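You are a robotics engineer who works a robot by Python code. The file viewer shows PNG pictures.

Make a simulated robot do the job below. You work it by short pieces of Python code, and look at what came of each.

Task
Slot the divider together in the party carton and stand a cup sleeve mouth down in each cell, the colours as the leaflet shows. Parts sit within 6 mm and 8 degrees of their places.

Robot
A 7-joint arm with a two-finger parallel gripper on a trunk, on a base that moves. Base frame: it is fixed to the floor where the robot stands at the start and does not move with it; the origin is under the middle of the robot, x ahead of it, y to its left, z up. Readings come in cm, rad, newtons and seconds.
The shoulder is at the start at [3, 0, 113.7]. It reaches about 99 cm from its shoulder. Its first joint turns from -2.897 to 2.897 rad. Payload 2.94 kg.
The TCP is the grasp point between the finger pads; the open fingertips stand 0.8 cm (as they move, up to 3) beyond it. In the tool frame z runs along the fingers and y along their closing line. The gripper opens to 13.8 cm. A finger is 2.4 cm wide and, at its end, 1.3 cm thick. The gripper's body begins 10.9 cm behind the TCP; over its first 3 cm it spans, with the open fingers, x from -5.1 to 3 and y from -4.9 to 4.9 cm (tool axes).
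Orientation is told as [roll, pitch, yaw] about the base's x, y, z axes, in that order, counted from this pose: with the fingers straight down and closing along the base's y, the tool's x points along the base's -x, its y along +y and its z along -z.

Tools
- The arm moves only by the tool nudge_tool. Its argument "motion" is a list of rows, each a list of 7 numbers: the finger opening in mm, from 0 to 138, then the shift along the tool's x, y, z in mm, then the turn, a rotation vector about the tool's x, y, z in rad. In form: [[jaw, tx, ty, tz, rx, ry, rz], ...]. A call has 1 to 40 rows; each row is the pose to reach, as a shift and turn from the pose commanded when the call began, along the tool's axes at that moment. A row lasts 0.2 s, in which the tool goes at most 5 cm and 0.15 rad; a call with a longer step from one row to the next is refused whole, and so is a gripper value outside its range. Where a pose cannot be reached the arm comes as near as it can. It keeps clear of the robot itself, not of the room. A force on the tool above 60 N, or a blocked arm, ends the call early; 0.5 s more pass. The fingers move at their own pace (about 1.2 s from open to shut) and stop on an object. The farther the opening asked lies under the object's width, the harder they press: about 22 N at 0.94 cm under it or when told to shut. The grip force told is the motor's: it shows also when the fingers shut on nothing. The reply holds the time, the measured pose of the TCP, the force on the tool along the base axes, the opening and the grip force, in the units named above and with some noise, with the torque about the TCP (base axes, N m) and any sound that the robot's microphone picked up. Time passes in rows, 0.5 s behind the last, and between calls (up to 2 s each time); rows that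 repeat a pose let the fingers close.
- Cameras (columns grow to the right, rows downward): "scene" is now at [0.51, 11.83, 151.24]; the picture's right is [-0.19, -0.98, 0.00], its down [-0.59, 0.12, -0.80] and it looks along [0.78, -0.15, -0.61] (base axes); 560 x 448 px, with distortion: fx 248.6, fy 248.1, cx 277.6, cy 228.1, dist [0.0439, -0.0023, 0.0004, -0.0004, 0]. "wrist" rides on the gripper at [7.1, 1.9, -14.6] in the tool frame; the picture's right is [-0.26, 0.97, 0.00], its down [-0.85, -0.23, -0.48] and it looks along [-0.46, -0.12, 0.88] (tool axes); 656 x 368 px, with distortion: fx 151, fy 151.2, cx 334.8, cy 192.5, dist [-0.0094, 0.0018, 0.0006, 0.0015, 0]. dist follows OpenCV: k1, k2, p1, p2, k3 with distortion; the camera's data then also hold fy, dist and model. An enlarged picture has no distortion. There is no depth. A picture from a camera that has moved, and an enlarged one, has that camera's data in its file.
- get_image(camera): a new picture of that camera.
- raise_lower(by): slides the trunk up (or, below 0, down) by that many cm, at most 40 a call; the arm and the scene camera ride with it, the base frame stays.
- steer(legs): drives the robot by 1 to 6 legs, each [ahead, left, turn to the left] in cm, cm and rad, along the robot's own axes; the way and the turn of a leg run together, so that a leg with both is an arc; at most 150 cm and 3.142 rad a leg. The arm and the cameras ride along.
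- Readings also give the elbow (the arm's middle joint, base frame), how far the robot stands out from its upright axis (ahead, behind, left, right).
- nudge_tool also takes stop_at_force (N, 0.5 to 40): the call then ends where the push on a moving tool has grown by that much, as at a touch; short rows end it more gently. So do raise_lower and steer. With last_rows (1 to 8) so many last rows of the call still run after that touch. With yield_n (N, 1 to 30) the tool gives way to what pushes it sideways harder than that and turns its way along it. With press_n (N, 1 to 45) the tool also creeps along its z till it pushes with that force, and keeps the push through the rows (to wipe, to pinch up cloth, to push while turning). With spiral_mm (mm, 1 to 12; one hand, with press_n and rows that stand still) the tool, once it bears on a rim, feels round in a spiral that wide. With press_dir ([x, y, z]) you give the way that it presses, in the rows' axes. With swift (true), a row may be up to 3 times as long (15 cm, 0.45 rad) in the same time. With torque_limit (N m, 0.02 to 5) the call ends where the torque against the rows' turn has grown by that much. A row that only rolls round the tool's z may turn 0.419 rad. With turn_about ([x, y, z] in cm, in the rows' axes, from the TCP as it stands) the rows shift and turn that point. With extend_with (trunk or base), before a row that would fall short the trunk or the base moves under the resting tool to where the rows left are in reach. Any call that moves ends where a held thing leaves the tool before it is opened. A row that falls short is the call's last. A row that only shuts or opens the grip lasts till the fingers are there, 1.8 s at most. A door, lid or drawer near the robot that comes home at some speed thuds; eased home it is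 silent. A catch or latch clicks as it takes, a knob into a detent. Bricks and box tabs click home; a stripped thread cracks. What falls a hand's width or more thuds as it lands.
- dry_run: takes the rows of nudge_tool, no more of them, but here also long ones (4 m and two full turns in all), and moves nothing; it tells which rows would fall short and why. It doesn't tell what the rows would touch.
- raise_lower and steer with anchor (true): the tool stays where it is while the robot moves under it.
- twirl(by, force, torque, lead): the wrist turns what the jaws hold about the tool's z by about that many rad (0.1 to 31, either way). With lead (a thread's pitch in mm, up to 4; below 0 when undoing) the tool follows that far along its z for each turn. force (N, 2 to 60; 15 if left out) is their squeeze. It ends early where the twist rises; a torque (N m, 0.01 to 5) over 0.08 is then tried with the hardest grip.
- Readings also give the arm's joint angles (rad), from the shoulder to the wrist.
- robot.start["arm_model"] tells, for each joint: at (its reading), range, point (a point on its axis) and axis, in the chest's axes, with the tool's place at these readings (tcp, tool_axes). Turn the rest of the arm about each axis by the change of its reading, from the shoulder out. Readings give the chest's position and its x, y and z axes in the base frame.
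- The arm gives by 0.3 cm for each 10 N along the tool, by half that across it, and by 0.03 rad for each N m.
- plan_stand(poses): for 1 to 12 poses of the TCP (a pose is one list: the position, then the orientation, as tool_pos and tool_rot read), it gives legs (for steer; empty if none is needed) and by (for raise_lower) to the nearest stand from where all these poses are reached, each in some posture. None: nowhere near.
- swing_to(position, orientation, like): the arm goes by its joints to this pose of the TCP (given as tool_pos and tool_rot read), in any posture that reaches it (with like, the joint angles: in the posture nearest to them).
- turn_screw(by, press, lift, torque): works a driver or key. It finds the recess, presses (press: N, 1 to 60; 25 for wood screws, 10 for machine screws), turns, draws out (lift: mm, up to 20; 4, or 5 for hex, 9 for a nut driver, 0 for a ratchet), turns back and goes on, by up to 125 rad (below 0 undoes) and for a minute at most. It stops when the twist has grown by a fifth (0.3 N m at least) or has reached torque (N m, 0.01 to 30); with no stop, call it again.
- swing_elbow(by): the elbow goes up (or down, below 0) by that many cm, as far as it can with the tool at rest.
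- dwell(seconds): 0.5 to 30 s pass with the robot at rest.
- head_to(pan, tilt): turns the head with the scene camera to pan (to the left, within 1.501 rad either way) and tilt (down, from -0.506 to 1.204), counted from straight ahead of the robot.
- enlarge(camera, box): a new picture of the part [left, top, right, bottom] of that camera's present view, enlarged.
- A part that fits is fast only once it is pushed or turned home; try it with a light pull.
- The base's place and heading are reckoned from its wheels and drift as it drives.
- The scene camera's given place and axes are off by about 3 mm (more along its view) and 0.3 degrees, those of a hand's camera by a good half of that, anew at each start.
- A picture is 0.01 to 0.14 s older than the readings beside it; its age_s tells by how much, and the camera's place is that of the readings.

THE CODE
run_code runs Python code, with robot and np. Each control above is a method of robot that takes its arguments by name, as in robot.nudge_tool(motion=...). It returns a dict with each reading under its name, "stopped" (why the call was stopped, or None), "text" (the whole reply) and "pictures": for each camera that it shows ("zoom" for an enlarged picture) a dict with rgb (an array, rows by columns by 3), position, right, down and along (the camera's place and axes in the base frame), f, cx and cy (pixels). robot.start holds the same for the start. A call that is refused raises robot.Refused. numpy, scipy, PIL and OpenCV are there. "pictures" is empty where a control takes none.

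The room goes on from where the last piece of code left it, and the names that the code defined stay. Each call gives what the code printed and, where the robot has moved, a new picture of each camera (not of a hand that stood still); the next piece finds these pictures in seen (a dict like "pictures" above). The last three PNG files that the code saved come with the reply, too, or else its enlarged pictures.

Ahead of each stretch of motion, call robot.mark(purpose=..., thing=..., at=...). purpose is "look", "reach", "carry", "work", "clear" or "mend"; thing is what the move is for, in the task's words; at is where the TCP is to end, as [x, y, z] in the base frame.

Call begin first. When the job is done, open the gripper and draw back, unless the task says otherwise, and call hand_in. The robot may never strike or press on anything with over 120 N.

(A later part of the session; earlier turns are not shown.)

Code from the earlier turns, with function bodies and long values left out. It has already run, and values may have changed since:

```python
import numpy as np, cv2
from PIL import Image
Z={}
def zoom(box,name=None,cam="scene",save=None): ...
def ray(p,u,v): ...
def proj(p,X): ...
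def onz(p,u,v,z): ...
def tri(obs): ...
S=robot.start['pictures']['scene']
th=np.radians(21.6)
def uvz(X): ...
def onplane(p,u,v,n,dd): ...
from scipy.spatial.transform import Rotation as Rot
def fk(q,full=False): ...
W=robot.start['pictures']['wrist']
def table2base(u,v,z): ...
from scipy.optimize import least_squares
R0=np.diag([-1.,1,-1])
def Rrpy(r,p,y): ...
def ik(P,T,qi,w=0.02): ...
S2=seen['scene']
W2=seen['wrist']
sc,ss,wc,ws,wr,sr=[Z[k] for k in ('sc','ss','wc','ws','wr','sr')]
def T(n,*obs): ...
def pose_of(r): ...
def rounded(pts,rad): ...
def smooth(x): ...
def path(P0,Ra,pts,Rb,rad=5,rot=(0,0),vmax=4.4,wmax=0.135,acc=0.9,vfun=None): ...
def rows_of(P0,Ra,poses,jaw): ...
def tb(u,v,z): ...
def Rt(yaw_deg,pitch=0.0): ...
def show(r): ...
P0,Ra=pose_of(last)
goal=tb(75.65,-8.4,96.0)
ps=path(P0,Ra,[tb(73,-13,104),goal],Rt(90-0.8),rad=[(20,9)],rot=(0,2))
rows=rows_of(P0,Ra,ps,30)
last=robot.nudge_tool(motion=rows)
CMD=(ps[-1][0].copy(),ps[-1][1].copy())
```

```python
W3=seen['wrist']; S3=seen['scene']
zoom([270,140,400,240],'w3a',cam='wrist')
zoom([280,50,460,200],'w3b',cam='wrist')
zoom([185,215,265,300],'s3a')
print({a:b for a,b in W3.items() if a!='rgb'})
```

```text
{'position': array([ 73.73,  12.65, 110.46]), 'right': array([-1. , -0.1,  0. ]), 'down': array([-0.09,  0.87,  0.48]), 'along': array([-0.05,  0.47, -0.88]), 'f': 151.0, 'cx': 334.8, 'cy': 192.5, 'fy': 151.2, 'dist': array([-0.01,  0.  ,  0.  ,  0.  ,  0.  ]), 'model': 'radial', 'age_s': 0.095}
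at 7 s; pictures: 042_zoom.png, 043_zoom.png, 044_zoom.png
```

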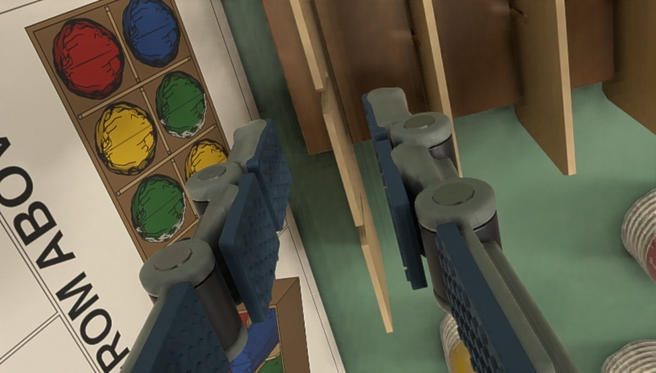

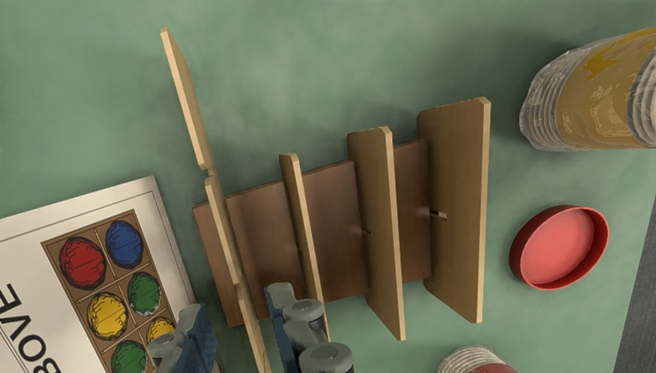

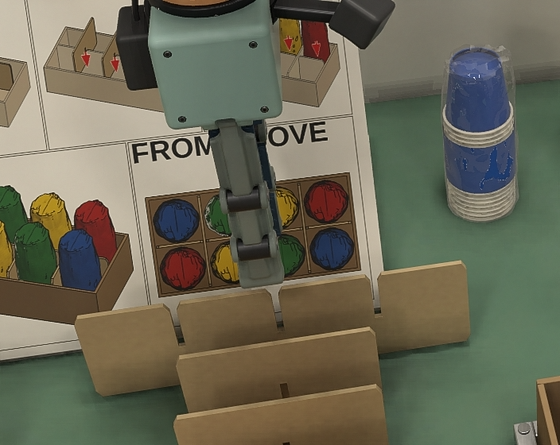

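```python
np.set_printoptions(precision=3,suppress=True,linewidth=150)
P3,R3=pose_of(last)
def totool(X,P,Rm): return Rm.T@(X-P)
w3a,w3b,s3a=Z['w3a'],Z['w3b'],Z['s3a']
print('cam in tool',totool(W3['position'],P3,R3),R3.T@W3['right'],R3.T@W3['down'],R3.T@W3['along'])
n=R3[:,0]
for uv in [(271,120),(363,96),(264,121),(369,92),(237,130),(402,88)]:
    print(uv,totool(onplane(w3a,*uv,n,P3@n+1.2),P3,R3))
# tip from the scene camera: outer face of the near finger
n=R3[:,1]
for uv in [(243,286),(281,283)]:
    print('scene tip',totool(onplane(s3a,*uv,n,P3@n+2.6),P3,R3))
T('L right top',(w3b,165,30),(ss,477,56)); T('L left top',(w3a,389,331),(ss,66,114))
T('s1 right',(w3b,486,99),(ss,393,256)); T('s1 left',(w3b,479,321),(ss,168,292))
T('s2 right',(w3b,387,128),(ss,386,188)); T('s2 left',(w3b,402,338),(ss,170,222)); T('s3 right',(w3b,293,155),(ss,378,128))
for p,uv in [(w3b,(165,30)),(w3b,(200,165)),(w3b,(208,178)),(w3a,(320,88)),(w3a,(326,96)),(w3a,(360,223)),(w3a,(363,231)),(w3a,(389,331))]:
    X=onz(p,*uv,89.65); print(uv,totool(X,P3,R3),uvz(X))
```

```text
cam in tool [  7.099   2.017 -14.554] [-0.261  0.965 -0.001] [-0.849 -0.23  -0.475] [-0.459 -0.123  0.88 ]
(271, 120) [ 1.2   -1.506  2.982]
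(363, 96) [1.2   1.622 2.999]
(264, 121) [ 1.2   -1.757  3.063]
(369, 92) [1.2   1.838 3.24 ]
(237, 130) [ 1.2   -2.677  2.864]
(402, 88) [1.2   2.885 2.798]
scene tip [-1.348  2.6    2.479]
scene tip [0.879 2.6   2.659]
L right top [ 74.993 -20.536  90.429] [0.01, 0.01]
L left top [75.532  3.386 89.936] [0.15, 0.15]
s1 right [ 61.889 -14.227  90.058] [0.14, 0.14]
s1 left [61.976 -2.759 89.997] [0.18, 0.18]
s2 right [ 66.358 -14.318  90.14 ] [0.15, 0.15]
s2 left [66.48  -2.781 89.907] [0.22, 0.22]
s3 right [ 70.813 -14.364  90.075] [0.22, 0.22]
(165, 30) [12.484  0.082  6.245] [ 75.065 -20.751  89.65 ]
(200, 165) [ 7.143 -0.081  6.256] [ 75.307 -15.414  89.65 ]
(208, 178) [6.479 0.127 6.257] [ 75.109 -14.747  89.65 ]
(320, 88) [0.838 0.037 6.268] [75.281 -9.108 89.65 ]
(326, 96) [0.473 0.175 6.269] [75.149 -8.74  89.65 ]
(360, 223) [-5.416  0.099  6.281] [75.312 -2.854 89.65 ]
(363, 231) [-5.847  0.129  6.282] [75.288 -2.422 89.65 ]
(389, 331) [-11.733   0.021   6.293] [75.484  3.462 89.65 ]
at 7 s; pictures: none, as the robot has not moved
```

```python
P0,Ra=pose_of(last)
goal=P0+Ra@np.array([0.38,0.02,0]); goal[2]=90.6
ps=path(P0,Ra,[goal+[0,0,2.6],goal],Rt(89.25),rad=2,rot=(0,2),vmax=2.0,acc=0.7)
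rows=rows_of(P0,Ra,ps,20); rows.append([0.0]+rows[-1][1:]); rows.append(rows[-1])
robot.mark(purpose="reach",thing="long divider strip",at=[float(x) for x in goal])
last=robot.nudge_tool(motion=rows); show(last); print(len(rows),uvz(goal))
```

```text
uvz [75.537 -8.687 90.74 ] rp [ 0.   -0.11] yaw 89.15 F [0.6, -0.7, -0.6] T [0.01, 0.03, 0.0] open 0.28 18.9 stopped None q [0.035, 0.92, 0.569, 1.335, -0.518, 1.033, -0.949] t 9.5
8 [75.305 -8.662 90.6  ]
at 10 s; pictures: scene, wrist
```

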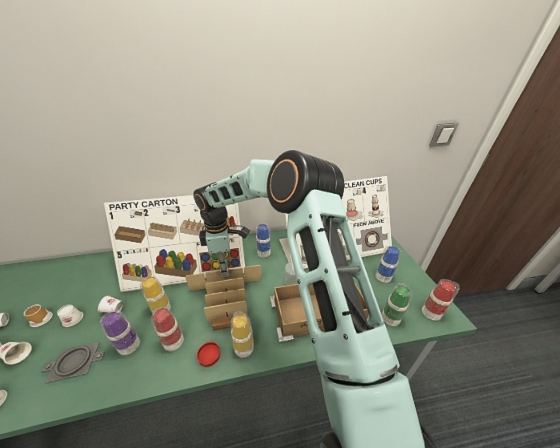

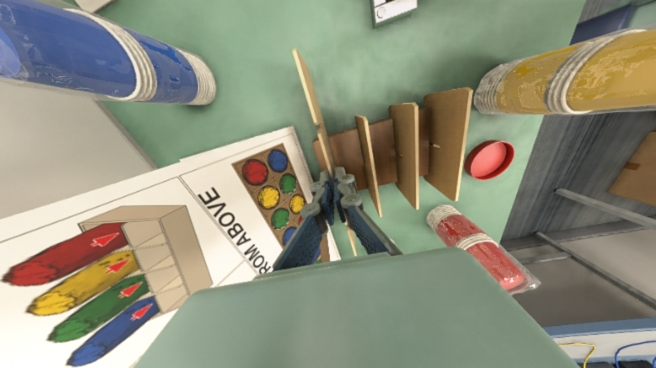

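```python
CMD=(CMD[0]+CMD[1]@(np.array(rows[-1][1:4])/10), CMD[1]@Rot.from_rotvec(rows[-1][4:]).as_matrix())
print('tracked cmd',uvz(CMD[0]))
P4,R4=pose_of(last)
W4=seen['wrist']; print(totool(W4['position'],P4,R4))
for k in range(3):
    r=robot.get_image(camera='wrist'); print(r.keys() if k==0 else '', r['pictures']['wrist']['position'], r['text'])
zoom([285,140,385,260],'w4a',cam='wrist')
zoom([270,35,480,215],'w4b',cam='wrist')
zoom([185,225,265,300],'s4a')
```

```text
tracked cmd [75.625 -8.79  90.681]
[  7.129   2.049 -14.534]
dict_keys(['stopped', 'text', 'taken', 'pictures']) [ 74.05  12.31 105.26] taken
 [ 74.05  12.31 105.26] taken
 [ 74.05  12.31 105.26] taken
at 10 s; pictures: 050_zoom.png, 051_zoom.png, 052_zoom.png
```

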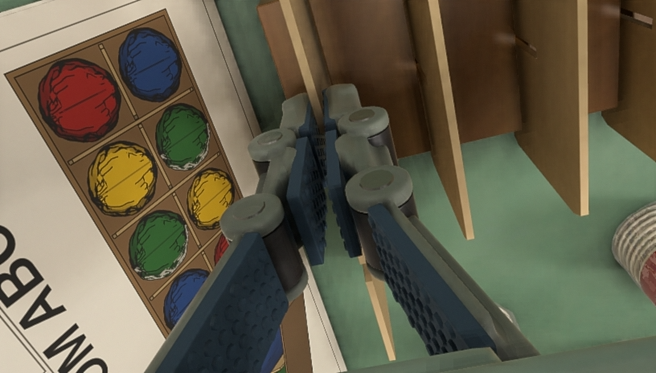

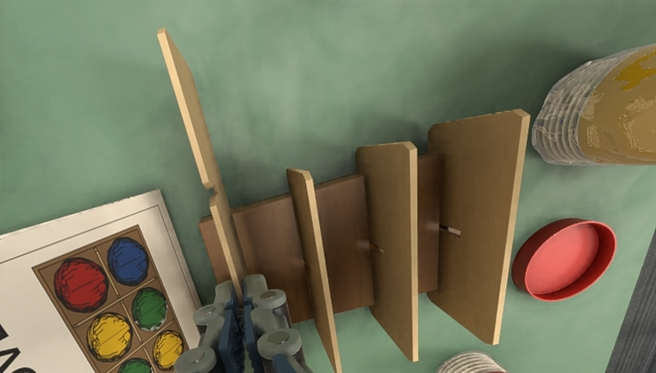

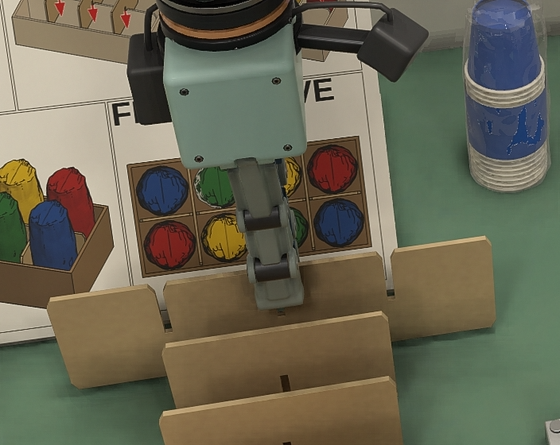

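```python
def rows_to(last,pts,Rb,jaw,base=None,**kw):
    P0,Ra=pose_of(last) if base is None else base
    ps=path(P0,Ra,pts,Rb,**kw)
    return rows_of(P0,Ra,ps,jaw),ps
def run(rows,**kw):
    global CMD,last
    last=robot.nudge_tool(motion=rows,**kw)
    CMD=(CMD[0]+CMD[1]@(np.array(rows[-1][1:4])/10), CMD[1]@Rot.from_rotvec(rows[-1][4:]).as_matrix())
    show(last); print('   tracked cmd',uvz(CMD[0]),np.degrees(Rot.from_matrix(CMD[1]@R0.T).as_euler('xyz'))-[0,0,np.degrees(th)],'rows',len(rows))
    extra=[l for l in last['text'].split('\n') if not any(l.startswith(k) for k in ('clock','tool_','wrist_force','ft_','opening','finger_f','joint','elbow','trunk','robot x','stands','chest','head'))]
    if extra: print('   ',extra)
    return last
P0,Ra=pose_of(last)
goal=tb(59.25,-36.35,98.5)
rows,ps=rows_to(last,[P0+[0,0,11.5],goal+[0,0,3.2],goal],Rt(89.1),0,rad=[(3.5,8),(7,3)],rot=(10,3),vfun=lambda a,b:1.2+0.9*a)
for P,_ in ps: print(uvz(P))
robot.mark(purpose="carry",thing="long divider strip",at=[float(x) for x in tb(59.25,-36.35,90.3)])
run(rows);
```

```text
[75.537 -8.687 91.202]
[75.537 -8.687 92.489]
[75.537 -8.687 94.603]
[75.537 -8.687 97.202]
[75.525 -8.706 99.082]
[ 75.174  -9.302 100.503]
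[ 74.389 -10.637 101.433]
[ 73.203 -12.651 101.958]
[ 71.596 -15.38  102.108]
[ 69.579 -18.806 102.042]
[ 67.44  -22.439 101.972]
[ 65.301 -26.072 101.901]
[ 63.233 -29.585 101.832]
[ 61.55  -32.444 101.661]
[ 60.308 -34.553 101.115]
[ 59.51  -35.908 100.111]
[ 59.258 -36.337  98.961]
[ 59.25 -36.35  98.5 ]
uvz [ 59.22 -36.45  98.55] rp [0.29 0.23] yaw 89.15 F [0.1, 0.0, -0.1] T [0.0, 0.01, -0.02] open 0.27 19.1 stopped None q [0.805, 0.386, 0.672, 1.998, -0.318, 0.866, -1.524] t 13.4
   tracked cmd [ 59.408 -36.463  98.552] [-0.     0.229 89.245] rows 18
at 13 s; pictures: scene, wrist
```

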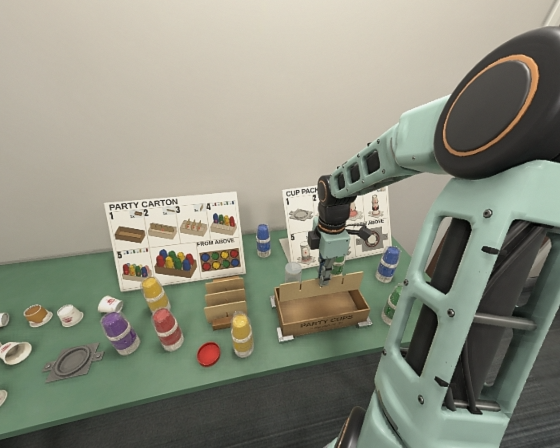

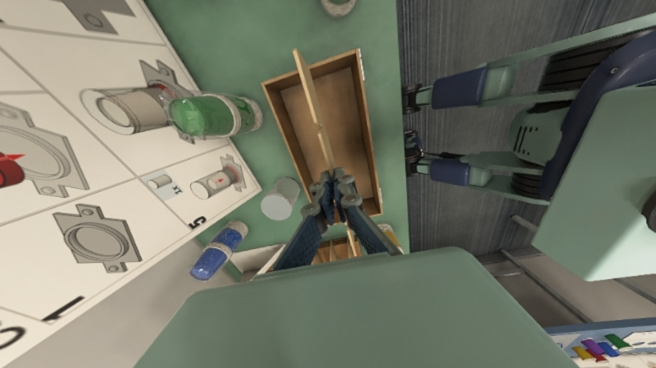

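```python
W5=seen['wrist']; S5=seen['scene']; P5,R5=pose_of(last)
zoom([255,35,375,110],'w5a',cam='wrist')
zoom([290,170,410,255],'w5b',cam='wrist')
zoom([268,258,378,345],'s5a')
```

```text
at 13 s; pictures: 055_zoom.png, 056_zoom.png, 057_zoom.png
```

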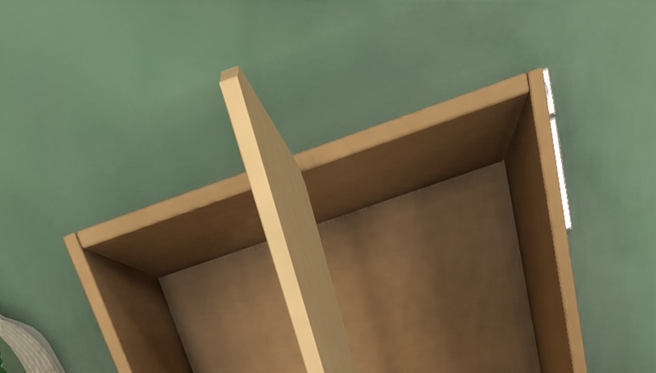

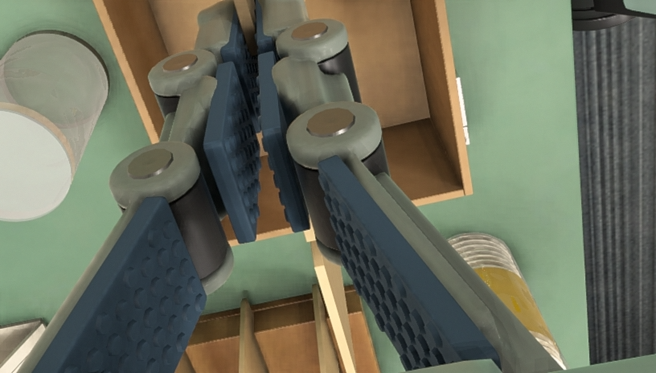

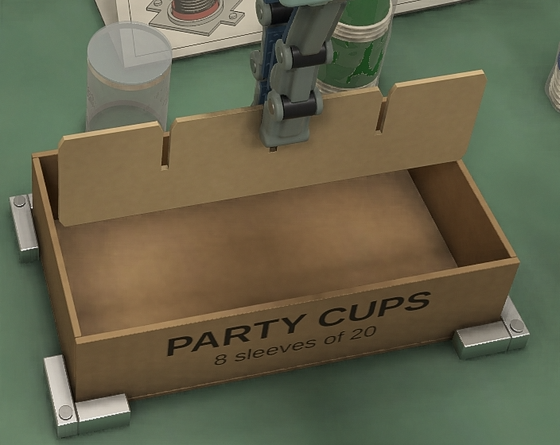

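```python
w5a,w5b,s5a=Z['w5a'],Z['w5b'],Z['s5a']; w4a,w4b,s4a=Z['w4a'],Z['w4b'],Z['s4a']
# nominal camera-in-tool from the views so far
def Rc(p): return np.stack([p['right'],p['down'],p['along']],1)
P2,R2=np.array([65.21,-38.88,108.18]),Rrpy(-0.002,-0.001,0.367)
P1,R1=pose_of(robot.start)
for p,P,Rm in [(W,P1,R1),(W2,P2,R2),(W3,P3,R3),(W4,P4,R4),(W5,P5,R5)]:
    print(totool(p['position'],P,Rm),np.degrees(Rot.from_matrix(Rm.T@Rc(p)).as_rotvec()))
for p in (S2,S3,S5): print(p['position'],p['along'],p['right'])
def crop(p,u,v,h=20,k=7):
    im=p['rgb']; pad=cv2.copyMakeBorder(im,h,h,h,h,cv2.BORDER_CONSTANT)
    u=int(round(u));v=int(round(v))
    c_=cv2.resize(pad[v:v+2*h+1,u:u+2*h+1],None,fx=k,fy=k,interpolation=cv2.INTER_CUBIC)
    m=h*k+k//2
    cv2.drawMarker(c_,(m,m),(255,0,0),cv2.MARKER_CROSS,9,1)
    return c_
def sheet(items,name,h=14,k=7,cols=5):
    cs=[crop(p,u,v,h,k) for p,u,v in items]
    while len(cs)%cols: cs.append(np.zeros_like(cs[0]))
    Image.fromarray(np.vstack([np.hstack(cs[i:i+cols]) for i in range(0,len(cs),cols)])).save(name)
sheet([(sc,87,312),(sc,512,237),(sc,420,75),(sc,46,134),(sc,402,143),(wc,558,80),(wc,123,188),(wc,140,345),(wc,508,270),(wc,428,233),(w5a,64,237),(w5a,543,69),(w5a,159,277),(w5a,505,161),(w5a,529,92),(w5b,472,194),(w5b,430,117),(w5a,230,75),(w5a,303,175),(w5b,310,232)],'sheet.png')
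```

```text
[  7.05    1.945 -14.582] [-19.988 -25.944 102.804]
[  7.155   2.084 -14.471] [-19.799 -25.829 102.794]
[  7.099   2.017 -14.554] [-19.916 -25.931 102.719]
[  7.129   2.049 -14.534] [-20.003 -25.989 102.729]
[  7.028   2.082 -14.412] [-20.016 -25.979 102.72 ]
[ 19.8   -7.36 151.24] [ 0.784  0.137 -0.606] [ 0.172 -0.985 -0.   ]
[ 19.85  -7.37 151.22] [ 0.784  0.137 -0.606] [ 0.172 -0.985  0.   ]
[ 19.86  -7.38 151.25] [ 0.784  0.137 -0.606] [ 0.172 -0.985 -0.   ]
at 13 s; pictures: sheet.png
```

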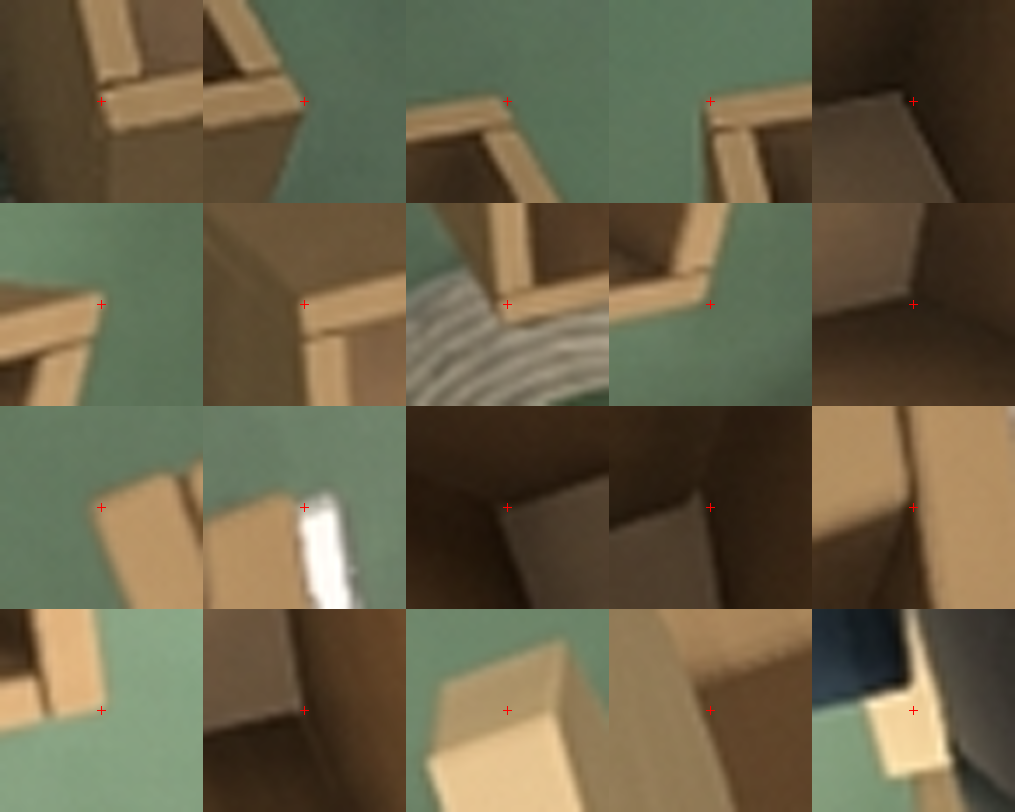

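```python
def corr(p,cp):
    """camera with correction cp = 3 shifts (camera axes) + 3 turns"""
    Rm=Rc(p); q=dict(p); q['position']=np.array(p['position'])+Rm@cp[:3]
    Rn=Rm@Rot.from_rotvec(cp[3:6]).as_matrix(); q['right'],q['down'],q['along']=Rn.T
    return q
def carton_pts(c):
    cu,cv_,yaw,L,Wd,t,zr,zf=c
    a=np.array([np.cos(th+yaw),np.sin(th+yaw),0]); b_=np.array([-a[1],a[0],0]); o=tb(cu,cv_,0); D={}
    for n,su,sv in (('FL',-1,1),('FR',-1,-1),('BR',1,-1),('BL',1,1)):
        D['o'+n]=o+a*su*Wd/2+b_*sv*L/2+[0,0,zr]
        D['i'+n]=o+a*su*(Wd/2-t)+b_*sv*(L/2-t)+[0,0,zr]
        D['f'+n]=o+a*su*(Wd/2-t)+b_*sv*(L/2-t)+[0,0,zf]
    return D
OBS=[('S',sc,'oFL',88.4,316.6),('S',sc,'oFR',511.9,238),('S',sc,'oBR',418.9,74.4),('S',sc,'oBL',45.1,134.9),('S',sc,'fBR',400.3,141.6),
('W2',wc,'oFL',558,78.4),('W2',wc,'oFR',122.4,187.9),('W2',wc,'oBR',139.1,348.3),('W2',wc,'oBL',507.6,269.3),('W2',wc,'fBL',427.3,231),
('W5',w5a,'oBR',62.6,236.4),('W5',w5a,'oFR',541.4,66.9),('W5',w5a,'fBR',157.7,277.4),('W5',w5a,'fFR',503.3,158.6),('W5',w5a,'iFR',529.3,91),
('W5',w5b,'oFL',472.7,193.7),('W5',w5b,'fFL',429.6,116.7)]
sheet([(ss,168,292),(ss,393,256),(ss,170,222),(ss,386,188),(ss,378,128),(w3b,479,321),(w3b,486,99),(w3b,402,338),(w3b,387,128),(w3b,293,155),(w4b,497,343),(w4b,524,112),(w4b,414,360),(w4b,412,143),(w4b,307,172),(ws,559,90),(ws,333,141),(ws,517,161),(ws,305,203),(ws,278,265),(s5a,63,138),(s5a,482,70),(s5a,62,224),(s5a,466,157),(s5a,165,168)],'sheet.png')
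```

```text
at 13 s; pictures: sheet.png
```

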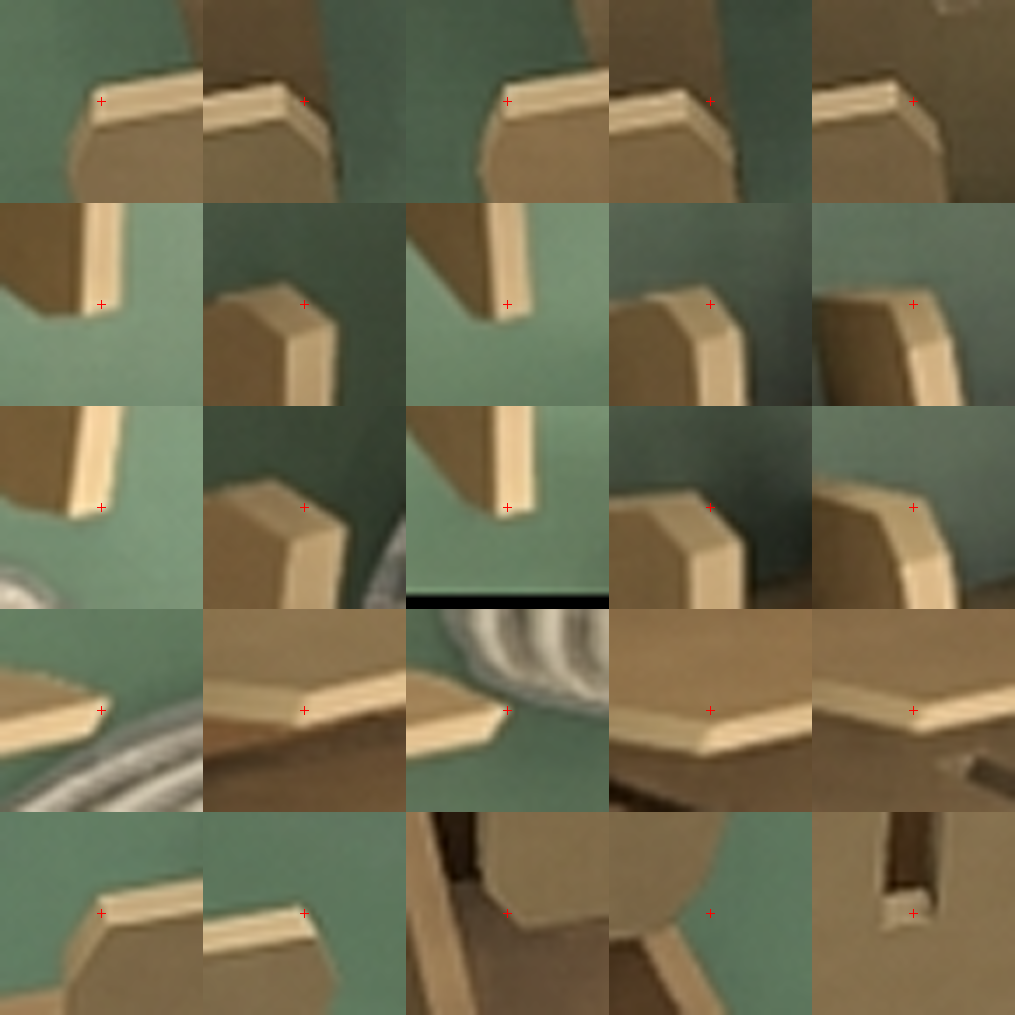

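```python
OBS+=[('S',ss,'s1l',166.9,292.9),('S',ss,'s1r',390.1,255.7),('S',ss,'s2l',169.4,222.4),('S',ss,'s2r',382.6,188.4),('S',ss,'s3r',375.6,127),('S',ss,'s3l',172.5,157.5),
('W3',w3b,'s1l',479.1,322.1),('W3',w3b,'s1r',487,102.9),('W3',w3b,'s2l',403,339.9),('W3',w3b,'s2r',388,132.4),('W3',w3b,'s3r',295.3,160.1),
('W4',w4b,'s1l',495.3,344.3),('W4',w4b,'s1r',526,115.7),('W4',w4b,'s2l',415.3,361),('W4',w4b,'s2r',412.9,148.7),('W4',w4b,'s3r',308.7,179.4),('W4',w4a,'s3l',469,239),
('W2',ws,'s1l',559.1,91),('W2',ws,'s1r',332.9,141.3),('W2',ws,'s2l',515.6,162.7),('W2',ws,'s2r',304.3,207.6),('W2',ws,'s3r',278.6,266.4),('W2',ws,'s3l',477.5,227.5),
('S5',s5a,'Ltl',63.3,137.7),('S5',s5a,'Ltr',482.9,71.1),('S5',s5a,'Lbl',64.7,226.1),('S5',s5a,'Lbr',461.4,158.1),('S5',s5a,'Lcl',58.9,221.1),('S5',s5a,'Lcr',466,151.9),
('S5',s5a,'oFL',75.5,343),('S5',s5a,'oFR',520,259.5),('S5',s5a,'oBL',30.5,154),
('W5',w5a,'Ltr',227.4,78.7),('W5',w5a,'Ler',229.3,68.5),('W5',w5a,'Lcr',302.5,172)]
zoom([320,215,380,265],'w5c',cam='wrist')
zoom([295,110,355,175],'w5d',cam='wrist')
```

```text
at 13 s; pictures: 058_zoom.png, 059_zoom.png
```

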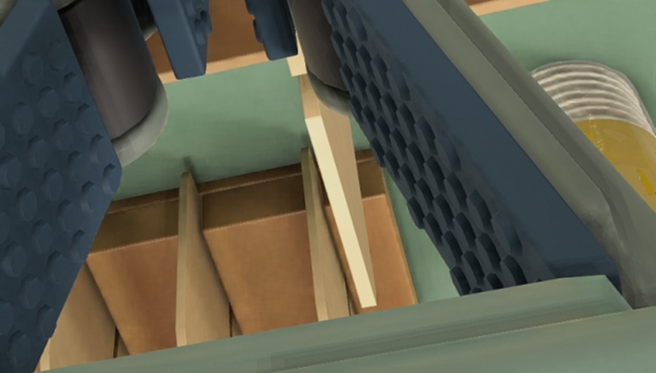

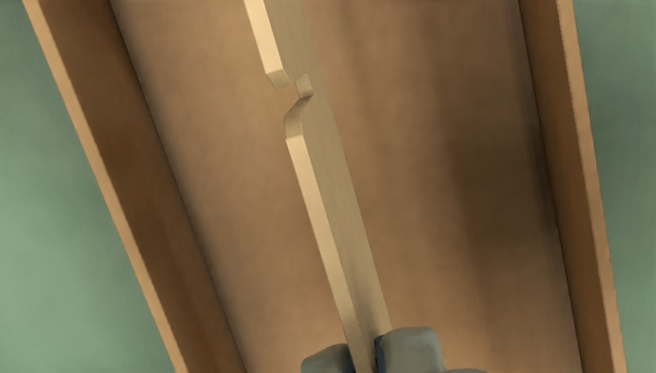

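```python
w5c,w5d=Z['w5c'],Z['w5d']
OBS+=[('W5',w5c,'Ltl',368,306.5)]
def held_pts(hp,P,Rm):
    x0,y0,z0,rx,ry,rz,Lh,H,cx_,cz_=hp
    Q=Rot.from_rotvec([rx,ry,rz]).as_matrix(); D={}
    # tool +x is the right end here; +y is the face toward the robot
    for n,sx in (('r',1),('l',-1)):
        D['Lt'+n]=[sx*(Lh-cx_),0,0]; D['Le'+n]=[sx*Lh,0,cz_]; D['Lb'+n]=[sx*(Lh-cx_),0.15,H]; D['Lc'+n]=[sx*Lh,0.15,H-cz_]
    D['mid_top']=[0,0,0]; D['mid_bot']=[0,0,H]
    return {k:P+Rm@(np.array([x0,y0,z0])+Q@np.array(v_)) for k,v_ in D.items()}
VI=['W2','W3','W4','W5','S5']
def unpack(x):
    return dict(S=x[0:6],W=x[6:12],c=x[12:20],h=x[20:30],s=x[30:41],v={k:x[41+6*i:47+6*i] for i,k in enumerate(VI)})
def strip_pts(s):
    D={}
    for k in range(3):
        u_,v_,yw=s[3*k:3*k+3]; b_=np.array([-np.sin(th+yw),np.cos(th+yw),0]); o=tb(u_,v_,s[9])
        D['s%dl'%(k+1)]=o+b_*s[10]; D['s%dr'%(k+1)]=o-b_*s[10]
    return D
def resid(x,verbose=False):
    m=unpack(x); D={**carton_pts(m['c']),**held_pts(m['h'],P5,R5),**strip_pts(m['s'])}; out=[]
    for vw,p,n,u_,v_ in OBS:
        cp=m[vw[0]]+(m['v'][vw] if vw in VI else 0)
        e_=proj(corr(p,cp),D[n])[0]-[u_,v_]; out+=list(e_/0.8)
        if verbose and np.abs(e_).max()>1.5: print(vw,n,e_)
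    out+=list(m['S']/[.3,.3,.5,.005,.005,.005])+list(m['W']/[.17,.17,.3,.003,.003,.003])
    for k in VI: out+=list(m['v'][k]/[.05,.05,.05,.001,.001,.001])
    out+=[m['h'][1]/0.06,m['h'][3]/0.006,m['h'][5]/0.004]
    return np.array(out)
x0=np.r_[np.zeros(12),[59.3,-36.3,-0.015,26,13,.3,88.7,81.8],[0,0,0.9,0,0,0,12.4,7.6,.35,.55],[62,-8.4,-.015,66.5,-8.4,-.015,71,-8.4,-.015,89.8,5.7],np.zeros(30)]
sol=least_squares(resid,x0,loss='soft_l1'); m=unpack(sol.x); resid(sol.x,True)
cov=np.linalg.inv(sol.jac.T@sol.jac); sd=unpack(np.sqrt(np.diag(cov)))
for k in 'SWchs': print(k,m[k],'\n   sd',sd[k])
print(np.degrees(m['c'][2]),np.degrees(m['h'][3:6]))
Hh=held_pts(m['h'],P5,R5); Cc=carton_pts(m['c'])
for k in Hh: print(k,uvz(Hh[k]))
for k in Cc: print(k,uvz(Cc[k]))
```

```text
S5 Lcr [-1.005  1.799]
W5 Lcr [-0.699 -4.291]
S [ 0.3   -0.013  0.143 -0.001  0.001  0.006] 
   sd [0.217 0.22  0.193 0.003 0.003 0.002]
W [-0.125 -0.026 -0.064 -0.003  0.003 -0.001] 
   sd [0.076 0.119 0.205 0.002 0.002 0.002]
c [ 59.154 -36.431  -0.011  25.679  13.019   0.363  88.826  82.306] 
   sd [0.063 0.071 0.002 0.065 0.039 0.014 0.236 0.25 ]
h [-0.189  0.047  0.821 -0.009 -0.002  0.001 12.239  7.29   0.216  0.359] 
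   sd [0.078 0.062 0.235 0.007 0.004 0.002 0.048 0.103 0.029 0.087]
s [61.976 -8.5   -0.01  66.468 -8.557 -0.01  70.99  -8.612 -0.015 90.02   5.704] 
   sd [0.075 0.091 0.003 0.079 0.095 0.003 0.086 0.101 0.004 0.235 0.019]
-0.6032929540049788 [-0.506 -0.13   0.069]
Ltr [ 58.98  -48.285  97.75 ]
Ler [ 58.971 -48.502  97.391]
Lbr [ 58.729 -48.294  90.463]
Lcr [ 58.73  -48.51   90.822]
Ltl [ 59.365 -24.243  97.708]
Lel [ 59.363 -24.027  97.348]
Lbl [ 59.114 -24.252  90.421]
Lcl [ 59.122 -24.035  90.779]
mid_top [ 59.172 -36.264  97.729]
mid_bot [ 59.071 -36.275  90.44 ]
oFL [ 52.78  -23.524  88.826]
iFL [ 53.139 -23.891  88.826]
fFL [ 53.139 -23.891  82.306]
oFR [ 52.509 -49.201  88.826]
iFR [ 52.876 -48.842  88.826]
fFR [ 52.876 -48.842  82.306]
oBR [ 65.528 -49.338  88.826]
iBR [ 65.169 -48.972  88.826]
fBR [ 65.169 -48.972  82.306]
oBL [ 65.798 -23.661  88.826]
iBL [ 65.432 -24.02   88.826]
fBL [ 65.432 -24.02   82.306]
at 13 s; pictures: none, as the robot has not moved
```

```python
CAL=dict(S=m['S'].copy(),W=m['W'].copy()); CART=m['c'].copy(); STR=m['s'].copy(); HELD=m['h'].copy()
P0,Ra=pose_of(last)
Rb=Rt(90+np.degrees(CART[2])-0.05)
goal=tb(CART[0]+0.0,CART[1]-0.17,91.0)
rows,ps=rows_to(last,[goal+[0,0,6.3],goal],Rb,0,rad=1.0,rot=(0,6),vmax=1.0,acc=0.5,vfun=lambda a,b:min(0.5+0.3*a,0.15+0.6*b))
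n0=len(rows)
ps+=[(goal-[0,0,0.06*k],Rb) for k in range(1,21)]
rows=rows_of(P0,Ra,ps,0); print(n0,len(rows))
robot.mark(purpose="carry",thing="long divider strip",at=[float(x) for x in goal-[0,0,0.6]])
run(rows,stop_at_force=3.0);
```

```text
11 31
uvz [ 59.221 -36.612  90.51 ] rp [-0.34 -0.23] yaw 89.21 F [-0.2, 0.2, 0.1] T [-0.01, 0.01, 0.0] open 0.27 19.0 stopped stopped in row 23: the force on the tool changed by as much as was asked; the commanded pose now lies on the row's line, as far along as the tool got q [0.716, 0.538, 0.564, 2.054, -0.452, 0.667, -1.422] t 19.5
   tracked cmd [ 59.385 -36.615  89.802] [-0.286  0.001 89.44 ] rows 31
    ["stopped in row 23: the force on the tool changed by as much as was asked; the commanded pose now lies on the row's line, as far along as the tool got"]
at 20 s; pictures: scene, wrist
```

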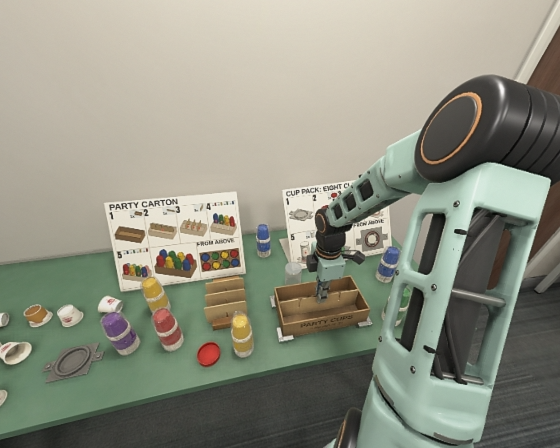

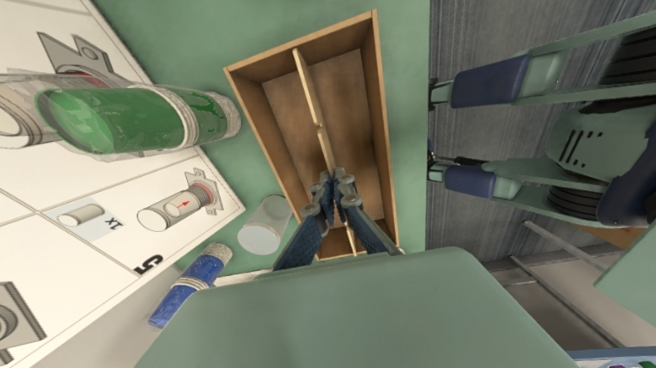

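```python
W6=seen['wrist']; S6=seen['scene']; P6,R6=pose_of(last)
RCT=Rot.from_rotvec(np.radians([-19.95,-25.93,102.75])).as_matrix(); PCT=np.array([7.09,2.0,-14.53])
def tool_from_cam(p):
    Rm=Rc(p)@RCT.T; return np.array(p['position'])-Rm@PCT,Rm
Pc,Rcm=tool_from_cam(W6); print(uvz(Pc),np.degrees(Rot.from_matrix(Rcm@R0.T).as_euler('xyz'))-[0,0,np.degrees(th)])
def overlay(p,cp,segs,name,pts=()):
    q=corr(p,cp); k=2; im=cv2.resize(p['rgb'],None,fx=k,fy=k,interpolation=cv2.INTER_CUBIC)
    for A,B,col in segs:
        uv=(proj(q,np.linspace(A,B,20))+.5)*k-.5
        cv2.polylines(im,[np.round(uv*16).astype(np.int32)],False,col,1,cv2.LINE_AA,4)
    for X,col in pts:
        uv=(proj(q,X)[0]+.5)*k-.5; cv2.drawMarker(im,tuple(int(round(a)) for a in uv),col,cv2.MARKER_CROSS,9,1)
    Image.fromarray(im).save(name)
def carton_segs():
    D=carton_pts(CART); o=['FL','FR','BR','BL']
    return [(D[t_+o[i]],D[t_+o[(i+1)%4]],(255,0,0)) for t_ in 'if' for i in range(4)]
Hh=held_pts(HELD,P6,R6)
sg=carton_segs()+[(Hh[a],Hh[b_],(0,255,255)) for a,b_ in [('Ltl','Ltr'),('Lbl','Lbr'),('Ler','Lcr'),('Lel','Lcl')]]
zoom([215,0,400,110],'w6a',cam='wrist'); zoom([268,262,378,345],'s6a')
overlay(Z['w6a'],CAL['W'],sg,'o1.png'); overlay(Z['s6a'],CAL['S'],sg,'o2.png')
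for k in Hh: print(k,uvz(Hh[k]))
```

```text
[ 59.404 -36.481  90.574] [-0.372 -0.158 89.229]
Ltr [ 59.002 -48.44   89.614]
Ler [ 58.997 -48.655  89.254]
Lbr [ 58.832 -48.392  82.325]
Lcr [ 58.829 -48.611  82.683]
Ltl [ 59.362 -24.398  89.765]
Lel [ 59.364 -24.18   89.408]
Lbl [ 59.192 -24.35   82.476]
Lcl [ 59.196 -24.136  82.836]
mid_top [ 59.182 -36.419  89.69 ]
mid_bot [ 59.162 -36.373  82.4  ]
at 20 s; pictures: o1.png, o2.png
```

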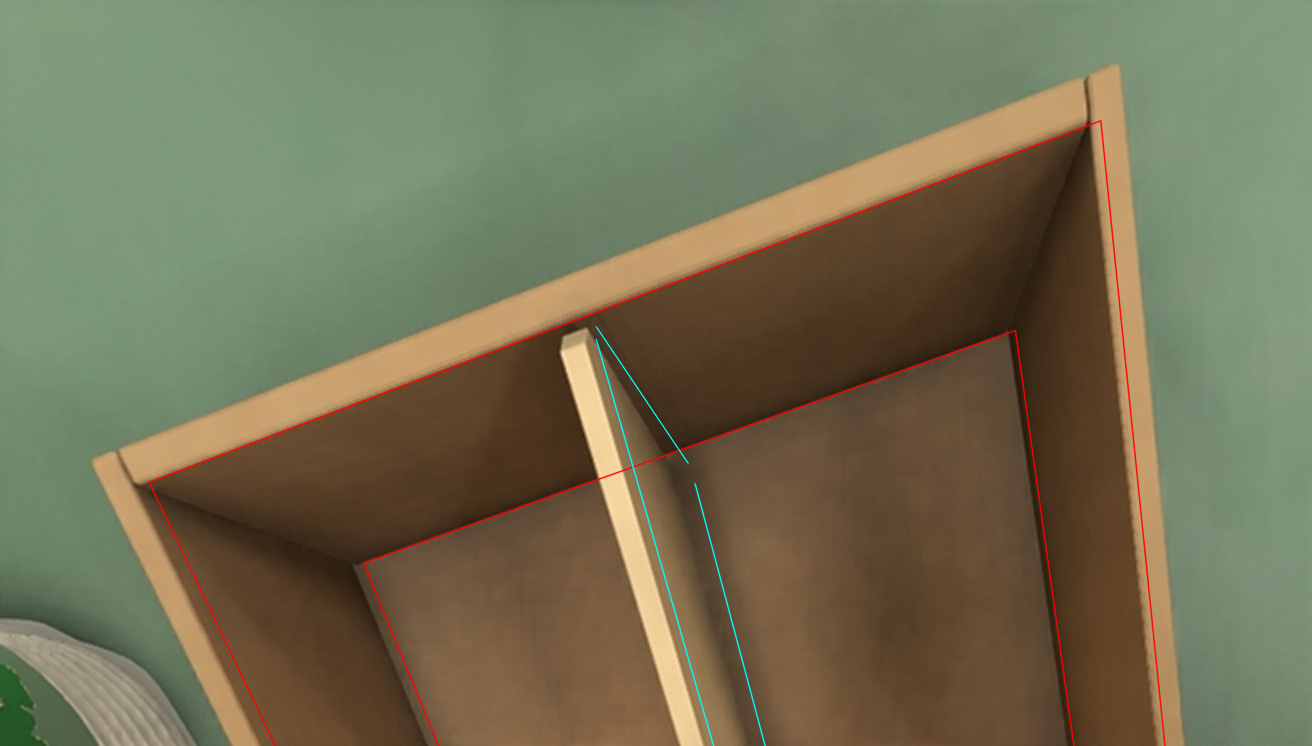

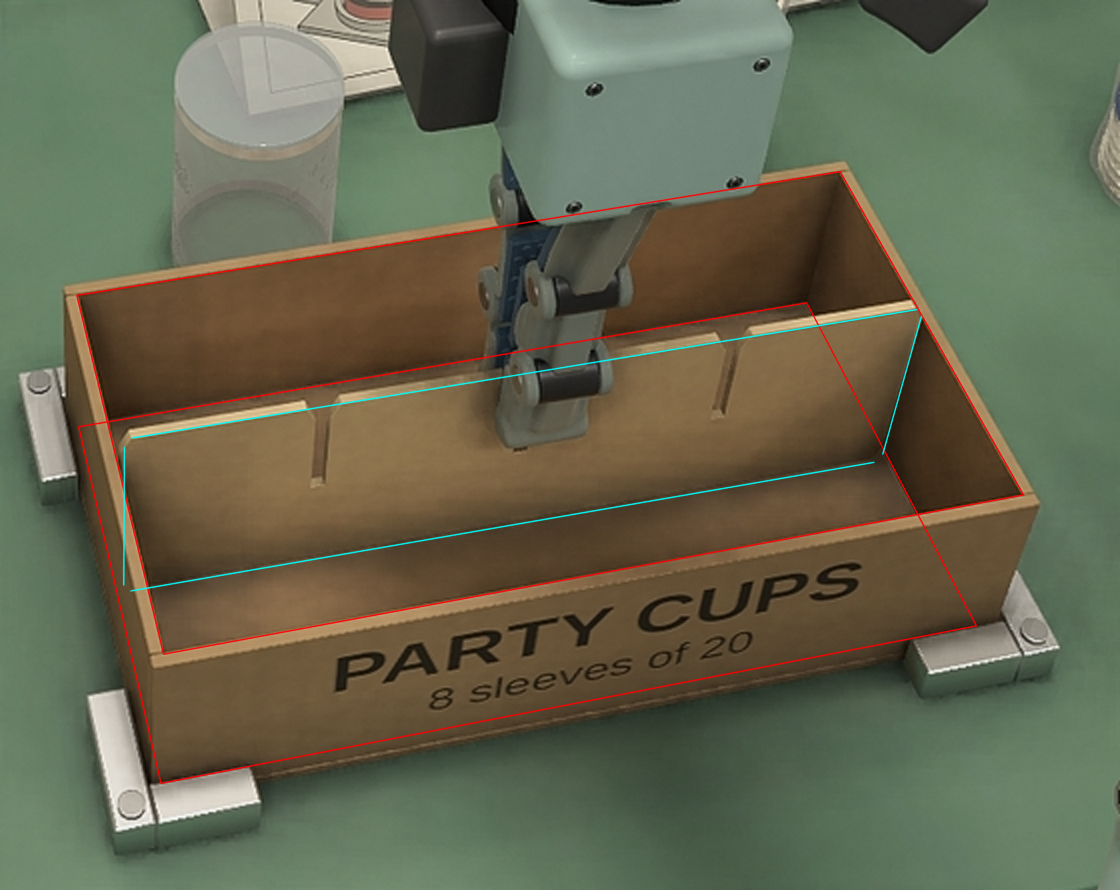

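```python
def pnp(obs,D,cp0,sig=(.1,.1,.1,.002,.002,.002),px=0.8):
    def rs(d):
        return np.r_[np.concatenate([(proj(corr(p,cp0+d),D[n])[0]-[u_,v_])/px for p,n,u_,v_ in obs]),d/np.array(sig)]
    s=least_squares(rs,np.zeros(6),loss='soft_l1'); print('pnp',s.x,'res',np.round(s.fun[:-6]*px,1)); return cp0+s.x
w6a=Z['w6a']; h2=lambda a,b_:((a+.5)/2-.5,(b_+.5)/2-.5)
cp6=pnp([(w6a,'iBR',*h2(138,485)),(w6a,'iFR',*h2(1088,123)),(w6a,'oBR',*h2(92,462)),(w6a,'oFR',*h2(1119,64)),(w6a,'fBR',*h2(353,565)),(w6a,'fFR',*h2(1009,335))],carton_pts(CART),CAL['W'])
def cart(X):
    cu,cv_,yaw=CART[:3]; a=np.array([np.cos(th+yaw),np.sin(th+yaw),0]); b_=np.array([-a[1],a[0],0]); d_=X-tb(cu,cv_,0); return np.array([d_@a,d_@b_,X[2]])
def uncart(a_,b_,z):
    cu,cv_,yaw=CART[:3]; a=np.array([np.cos(th+yaw),np.sin(th+yaw),0]); bb=np.array([-a[1],a[0],0]); return tb(cu,cv_,z)+a*a_+bb*b_
q=corr(w6a,cp6)
print('top right end',cart(onz(q,*h2(575,348),89.6)))
zoom([320,215,380,265],'w6c',cam='wrist'); zoom([295,40,375,175],'w6d',cam='wrist')
print('top left end',cart(onz(corr(Z['w6c'],cp6),368,306.5,89.6)))
```

```text
pnp [ 0.118 -0.092  0.063  0.     0.     0.   ] res [-1.4  0.4  1.1 -0.   0.7 -0.8 -0.5  0.4  0.8  0.4 -0.6 -1.1]
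top right end [  0.09  -11.993  89.6  ]
top left end [ 0.236 12.311 89.6  ]
at 20 s; pictures: 064_zoom.png, 065_zoom.png
```

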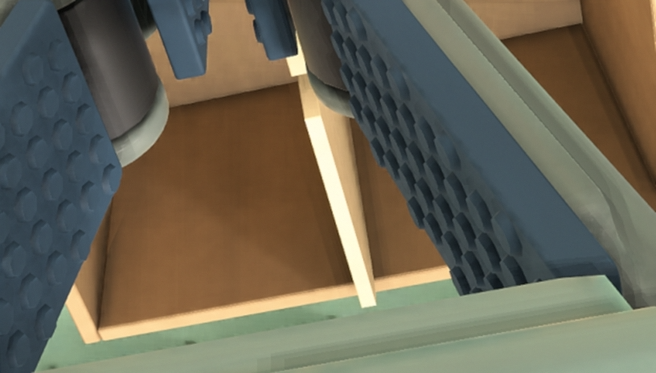

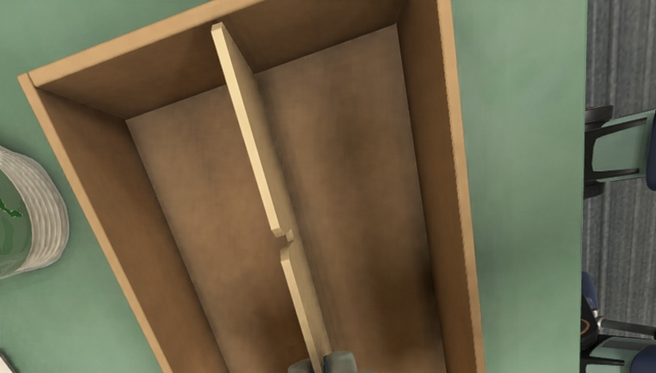

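```python
P0,Ra=pose_of(last)
rv=Ra.T@Rot.from_matrix(Rrpy(np.radians(-0.2),0,last['tool_rot'][2])@Ra.T).as_rotvec(); print(rv)
rv=[float(a) for a in rv]
rows=[[0,0,0,0.7]+[a/2 for a in rv],[0,0,0,1.4]+rv,[0,0,0,1.4]+rv,[0,0,0,0.6]+rv,[20,0,0,0.6]+rv]
robot.mark(purpose="work",thing="long divider strip",at=[float(x) for x in P0-[0,0,0.06]])
run(rows);
zoom([215,0,420,260],'w7a',cam='wrist'); zoom([268,262,378,345],'s7a');
```

```text
[-0.003  0.004 -0.   ]
uvz [ 59.169 -36.58   90.43 ] rp [0.06 0.17] yaw 89.21 F [0.4, 0.3, -0.5] T [0.01, 0.03, -0.02] open 2.0 0.0 stopped None q [0.705, 0.539, 0.559, 2.053, -0.457, 0.674, -1.41] t 20.8
   tracked cmd [ 59.386 -36.615  89.742] [-0.143  0.23  89.44 ] rows 5
at 21 s; pictures: scene, wrist, 067_zoom.png, 068_zoom.png
```

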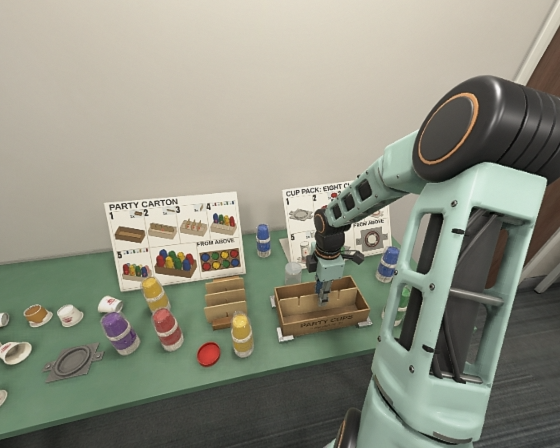

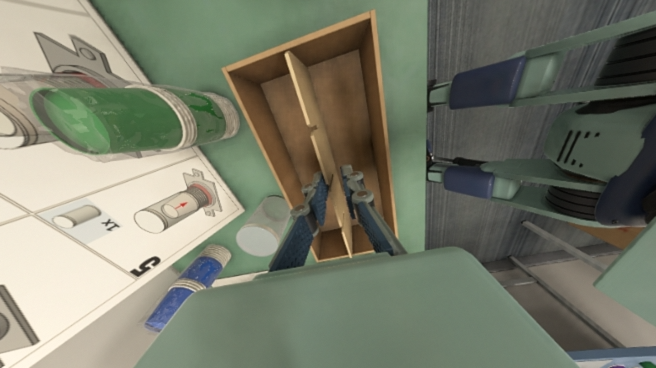

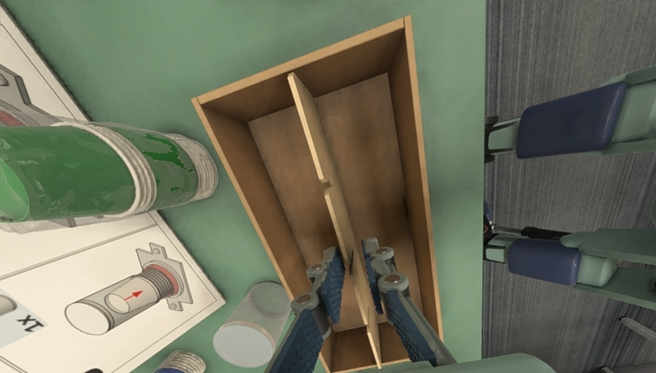

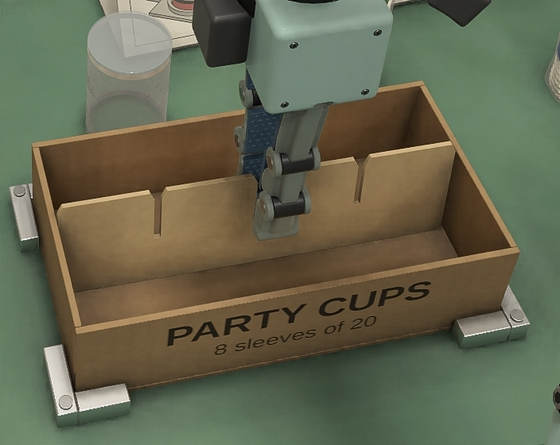

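```python
zoom([215,0,400,110],'w7b',cam='wrist'); zoom([290,150,380,265],'w7c',cam='wrist'); zoom([268,262,378,345],'s7b')
w7b=Z['w7b']; print(w7b['position'],w7b['age_s'])
Image.fromarray(cv2.resize(w7b['rgb'],None,fx=2,fy=2,interpolation=cv2.INTER_CUBIC)).save('o1.png')
Image.fromarray(cv2.resize(Z['w7c']['rgb'],None,fx=2,fy=2,interpolation=cv2.INTER_CUBIC)).save('o2.png')
Ls=[(uncart(0,-12.24,89.6),uncart(0,12.24,89.6),(0,255,255)),(uncart(-.15,-12.24,82.3),uncart(-.15,12.24,82.3),(0,255,255))]
overlay(Z['s7b'],CAL['S'],carton_segs()+Ls,'o3.png')
```

```text
[ 69.18 -19.47 104.93] 0.094
at 21 s; pictures: o1.png, o2.png, o3.png
```

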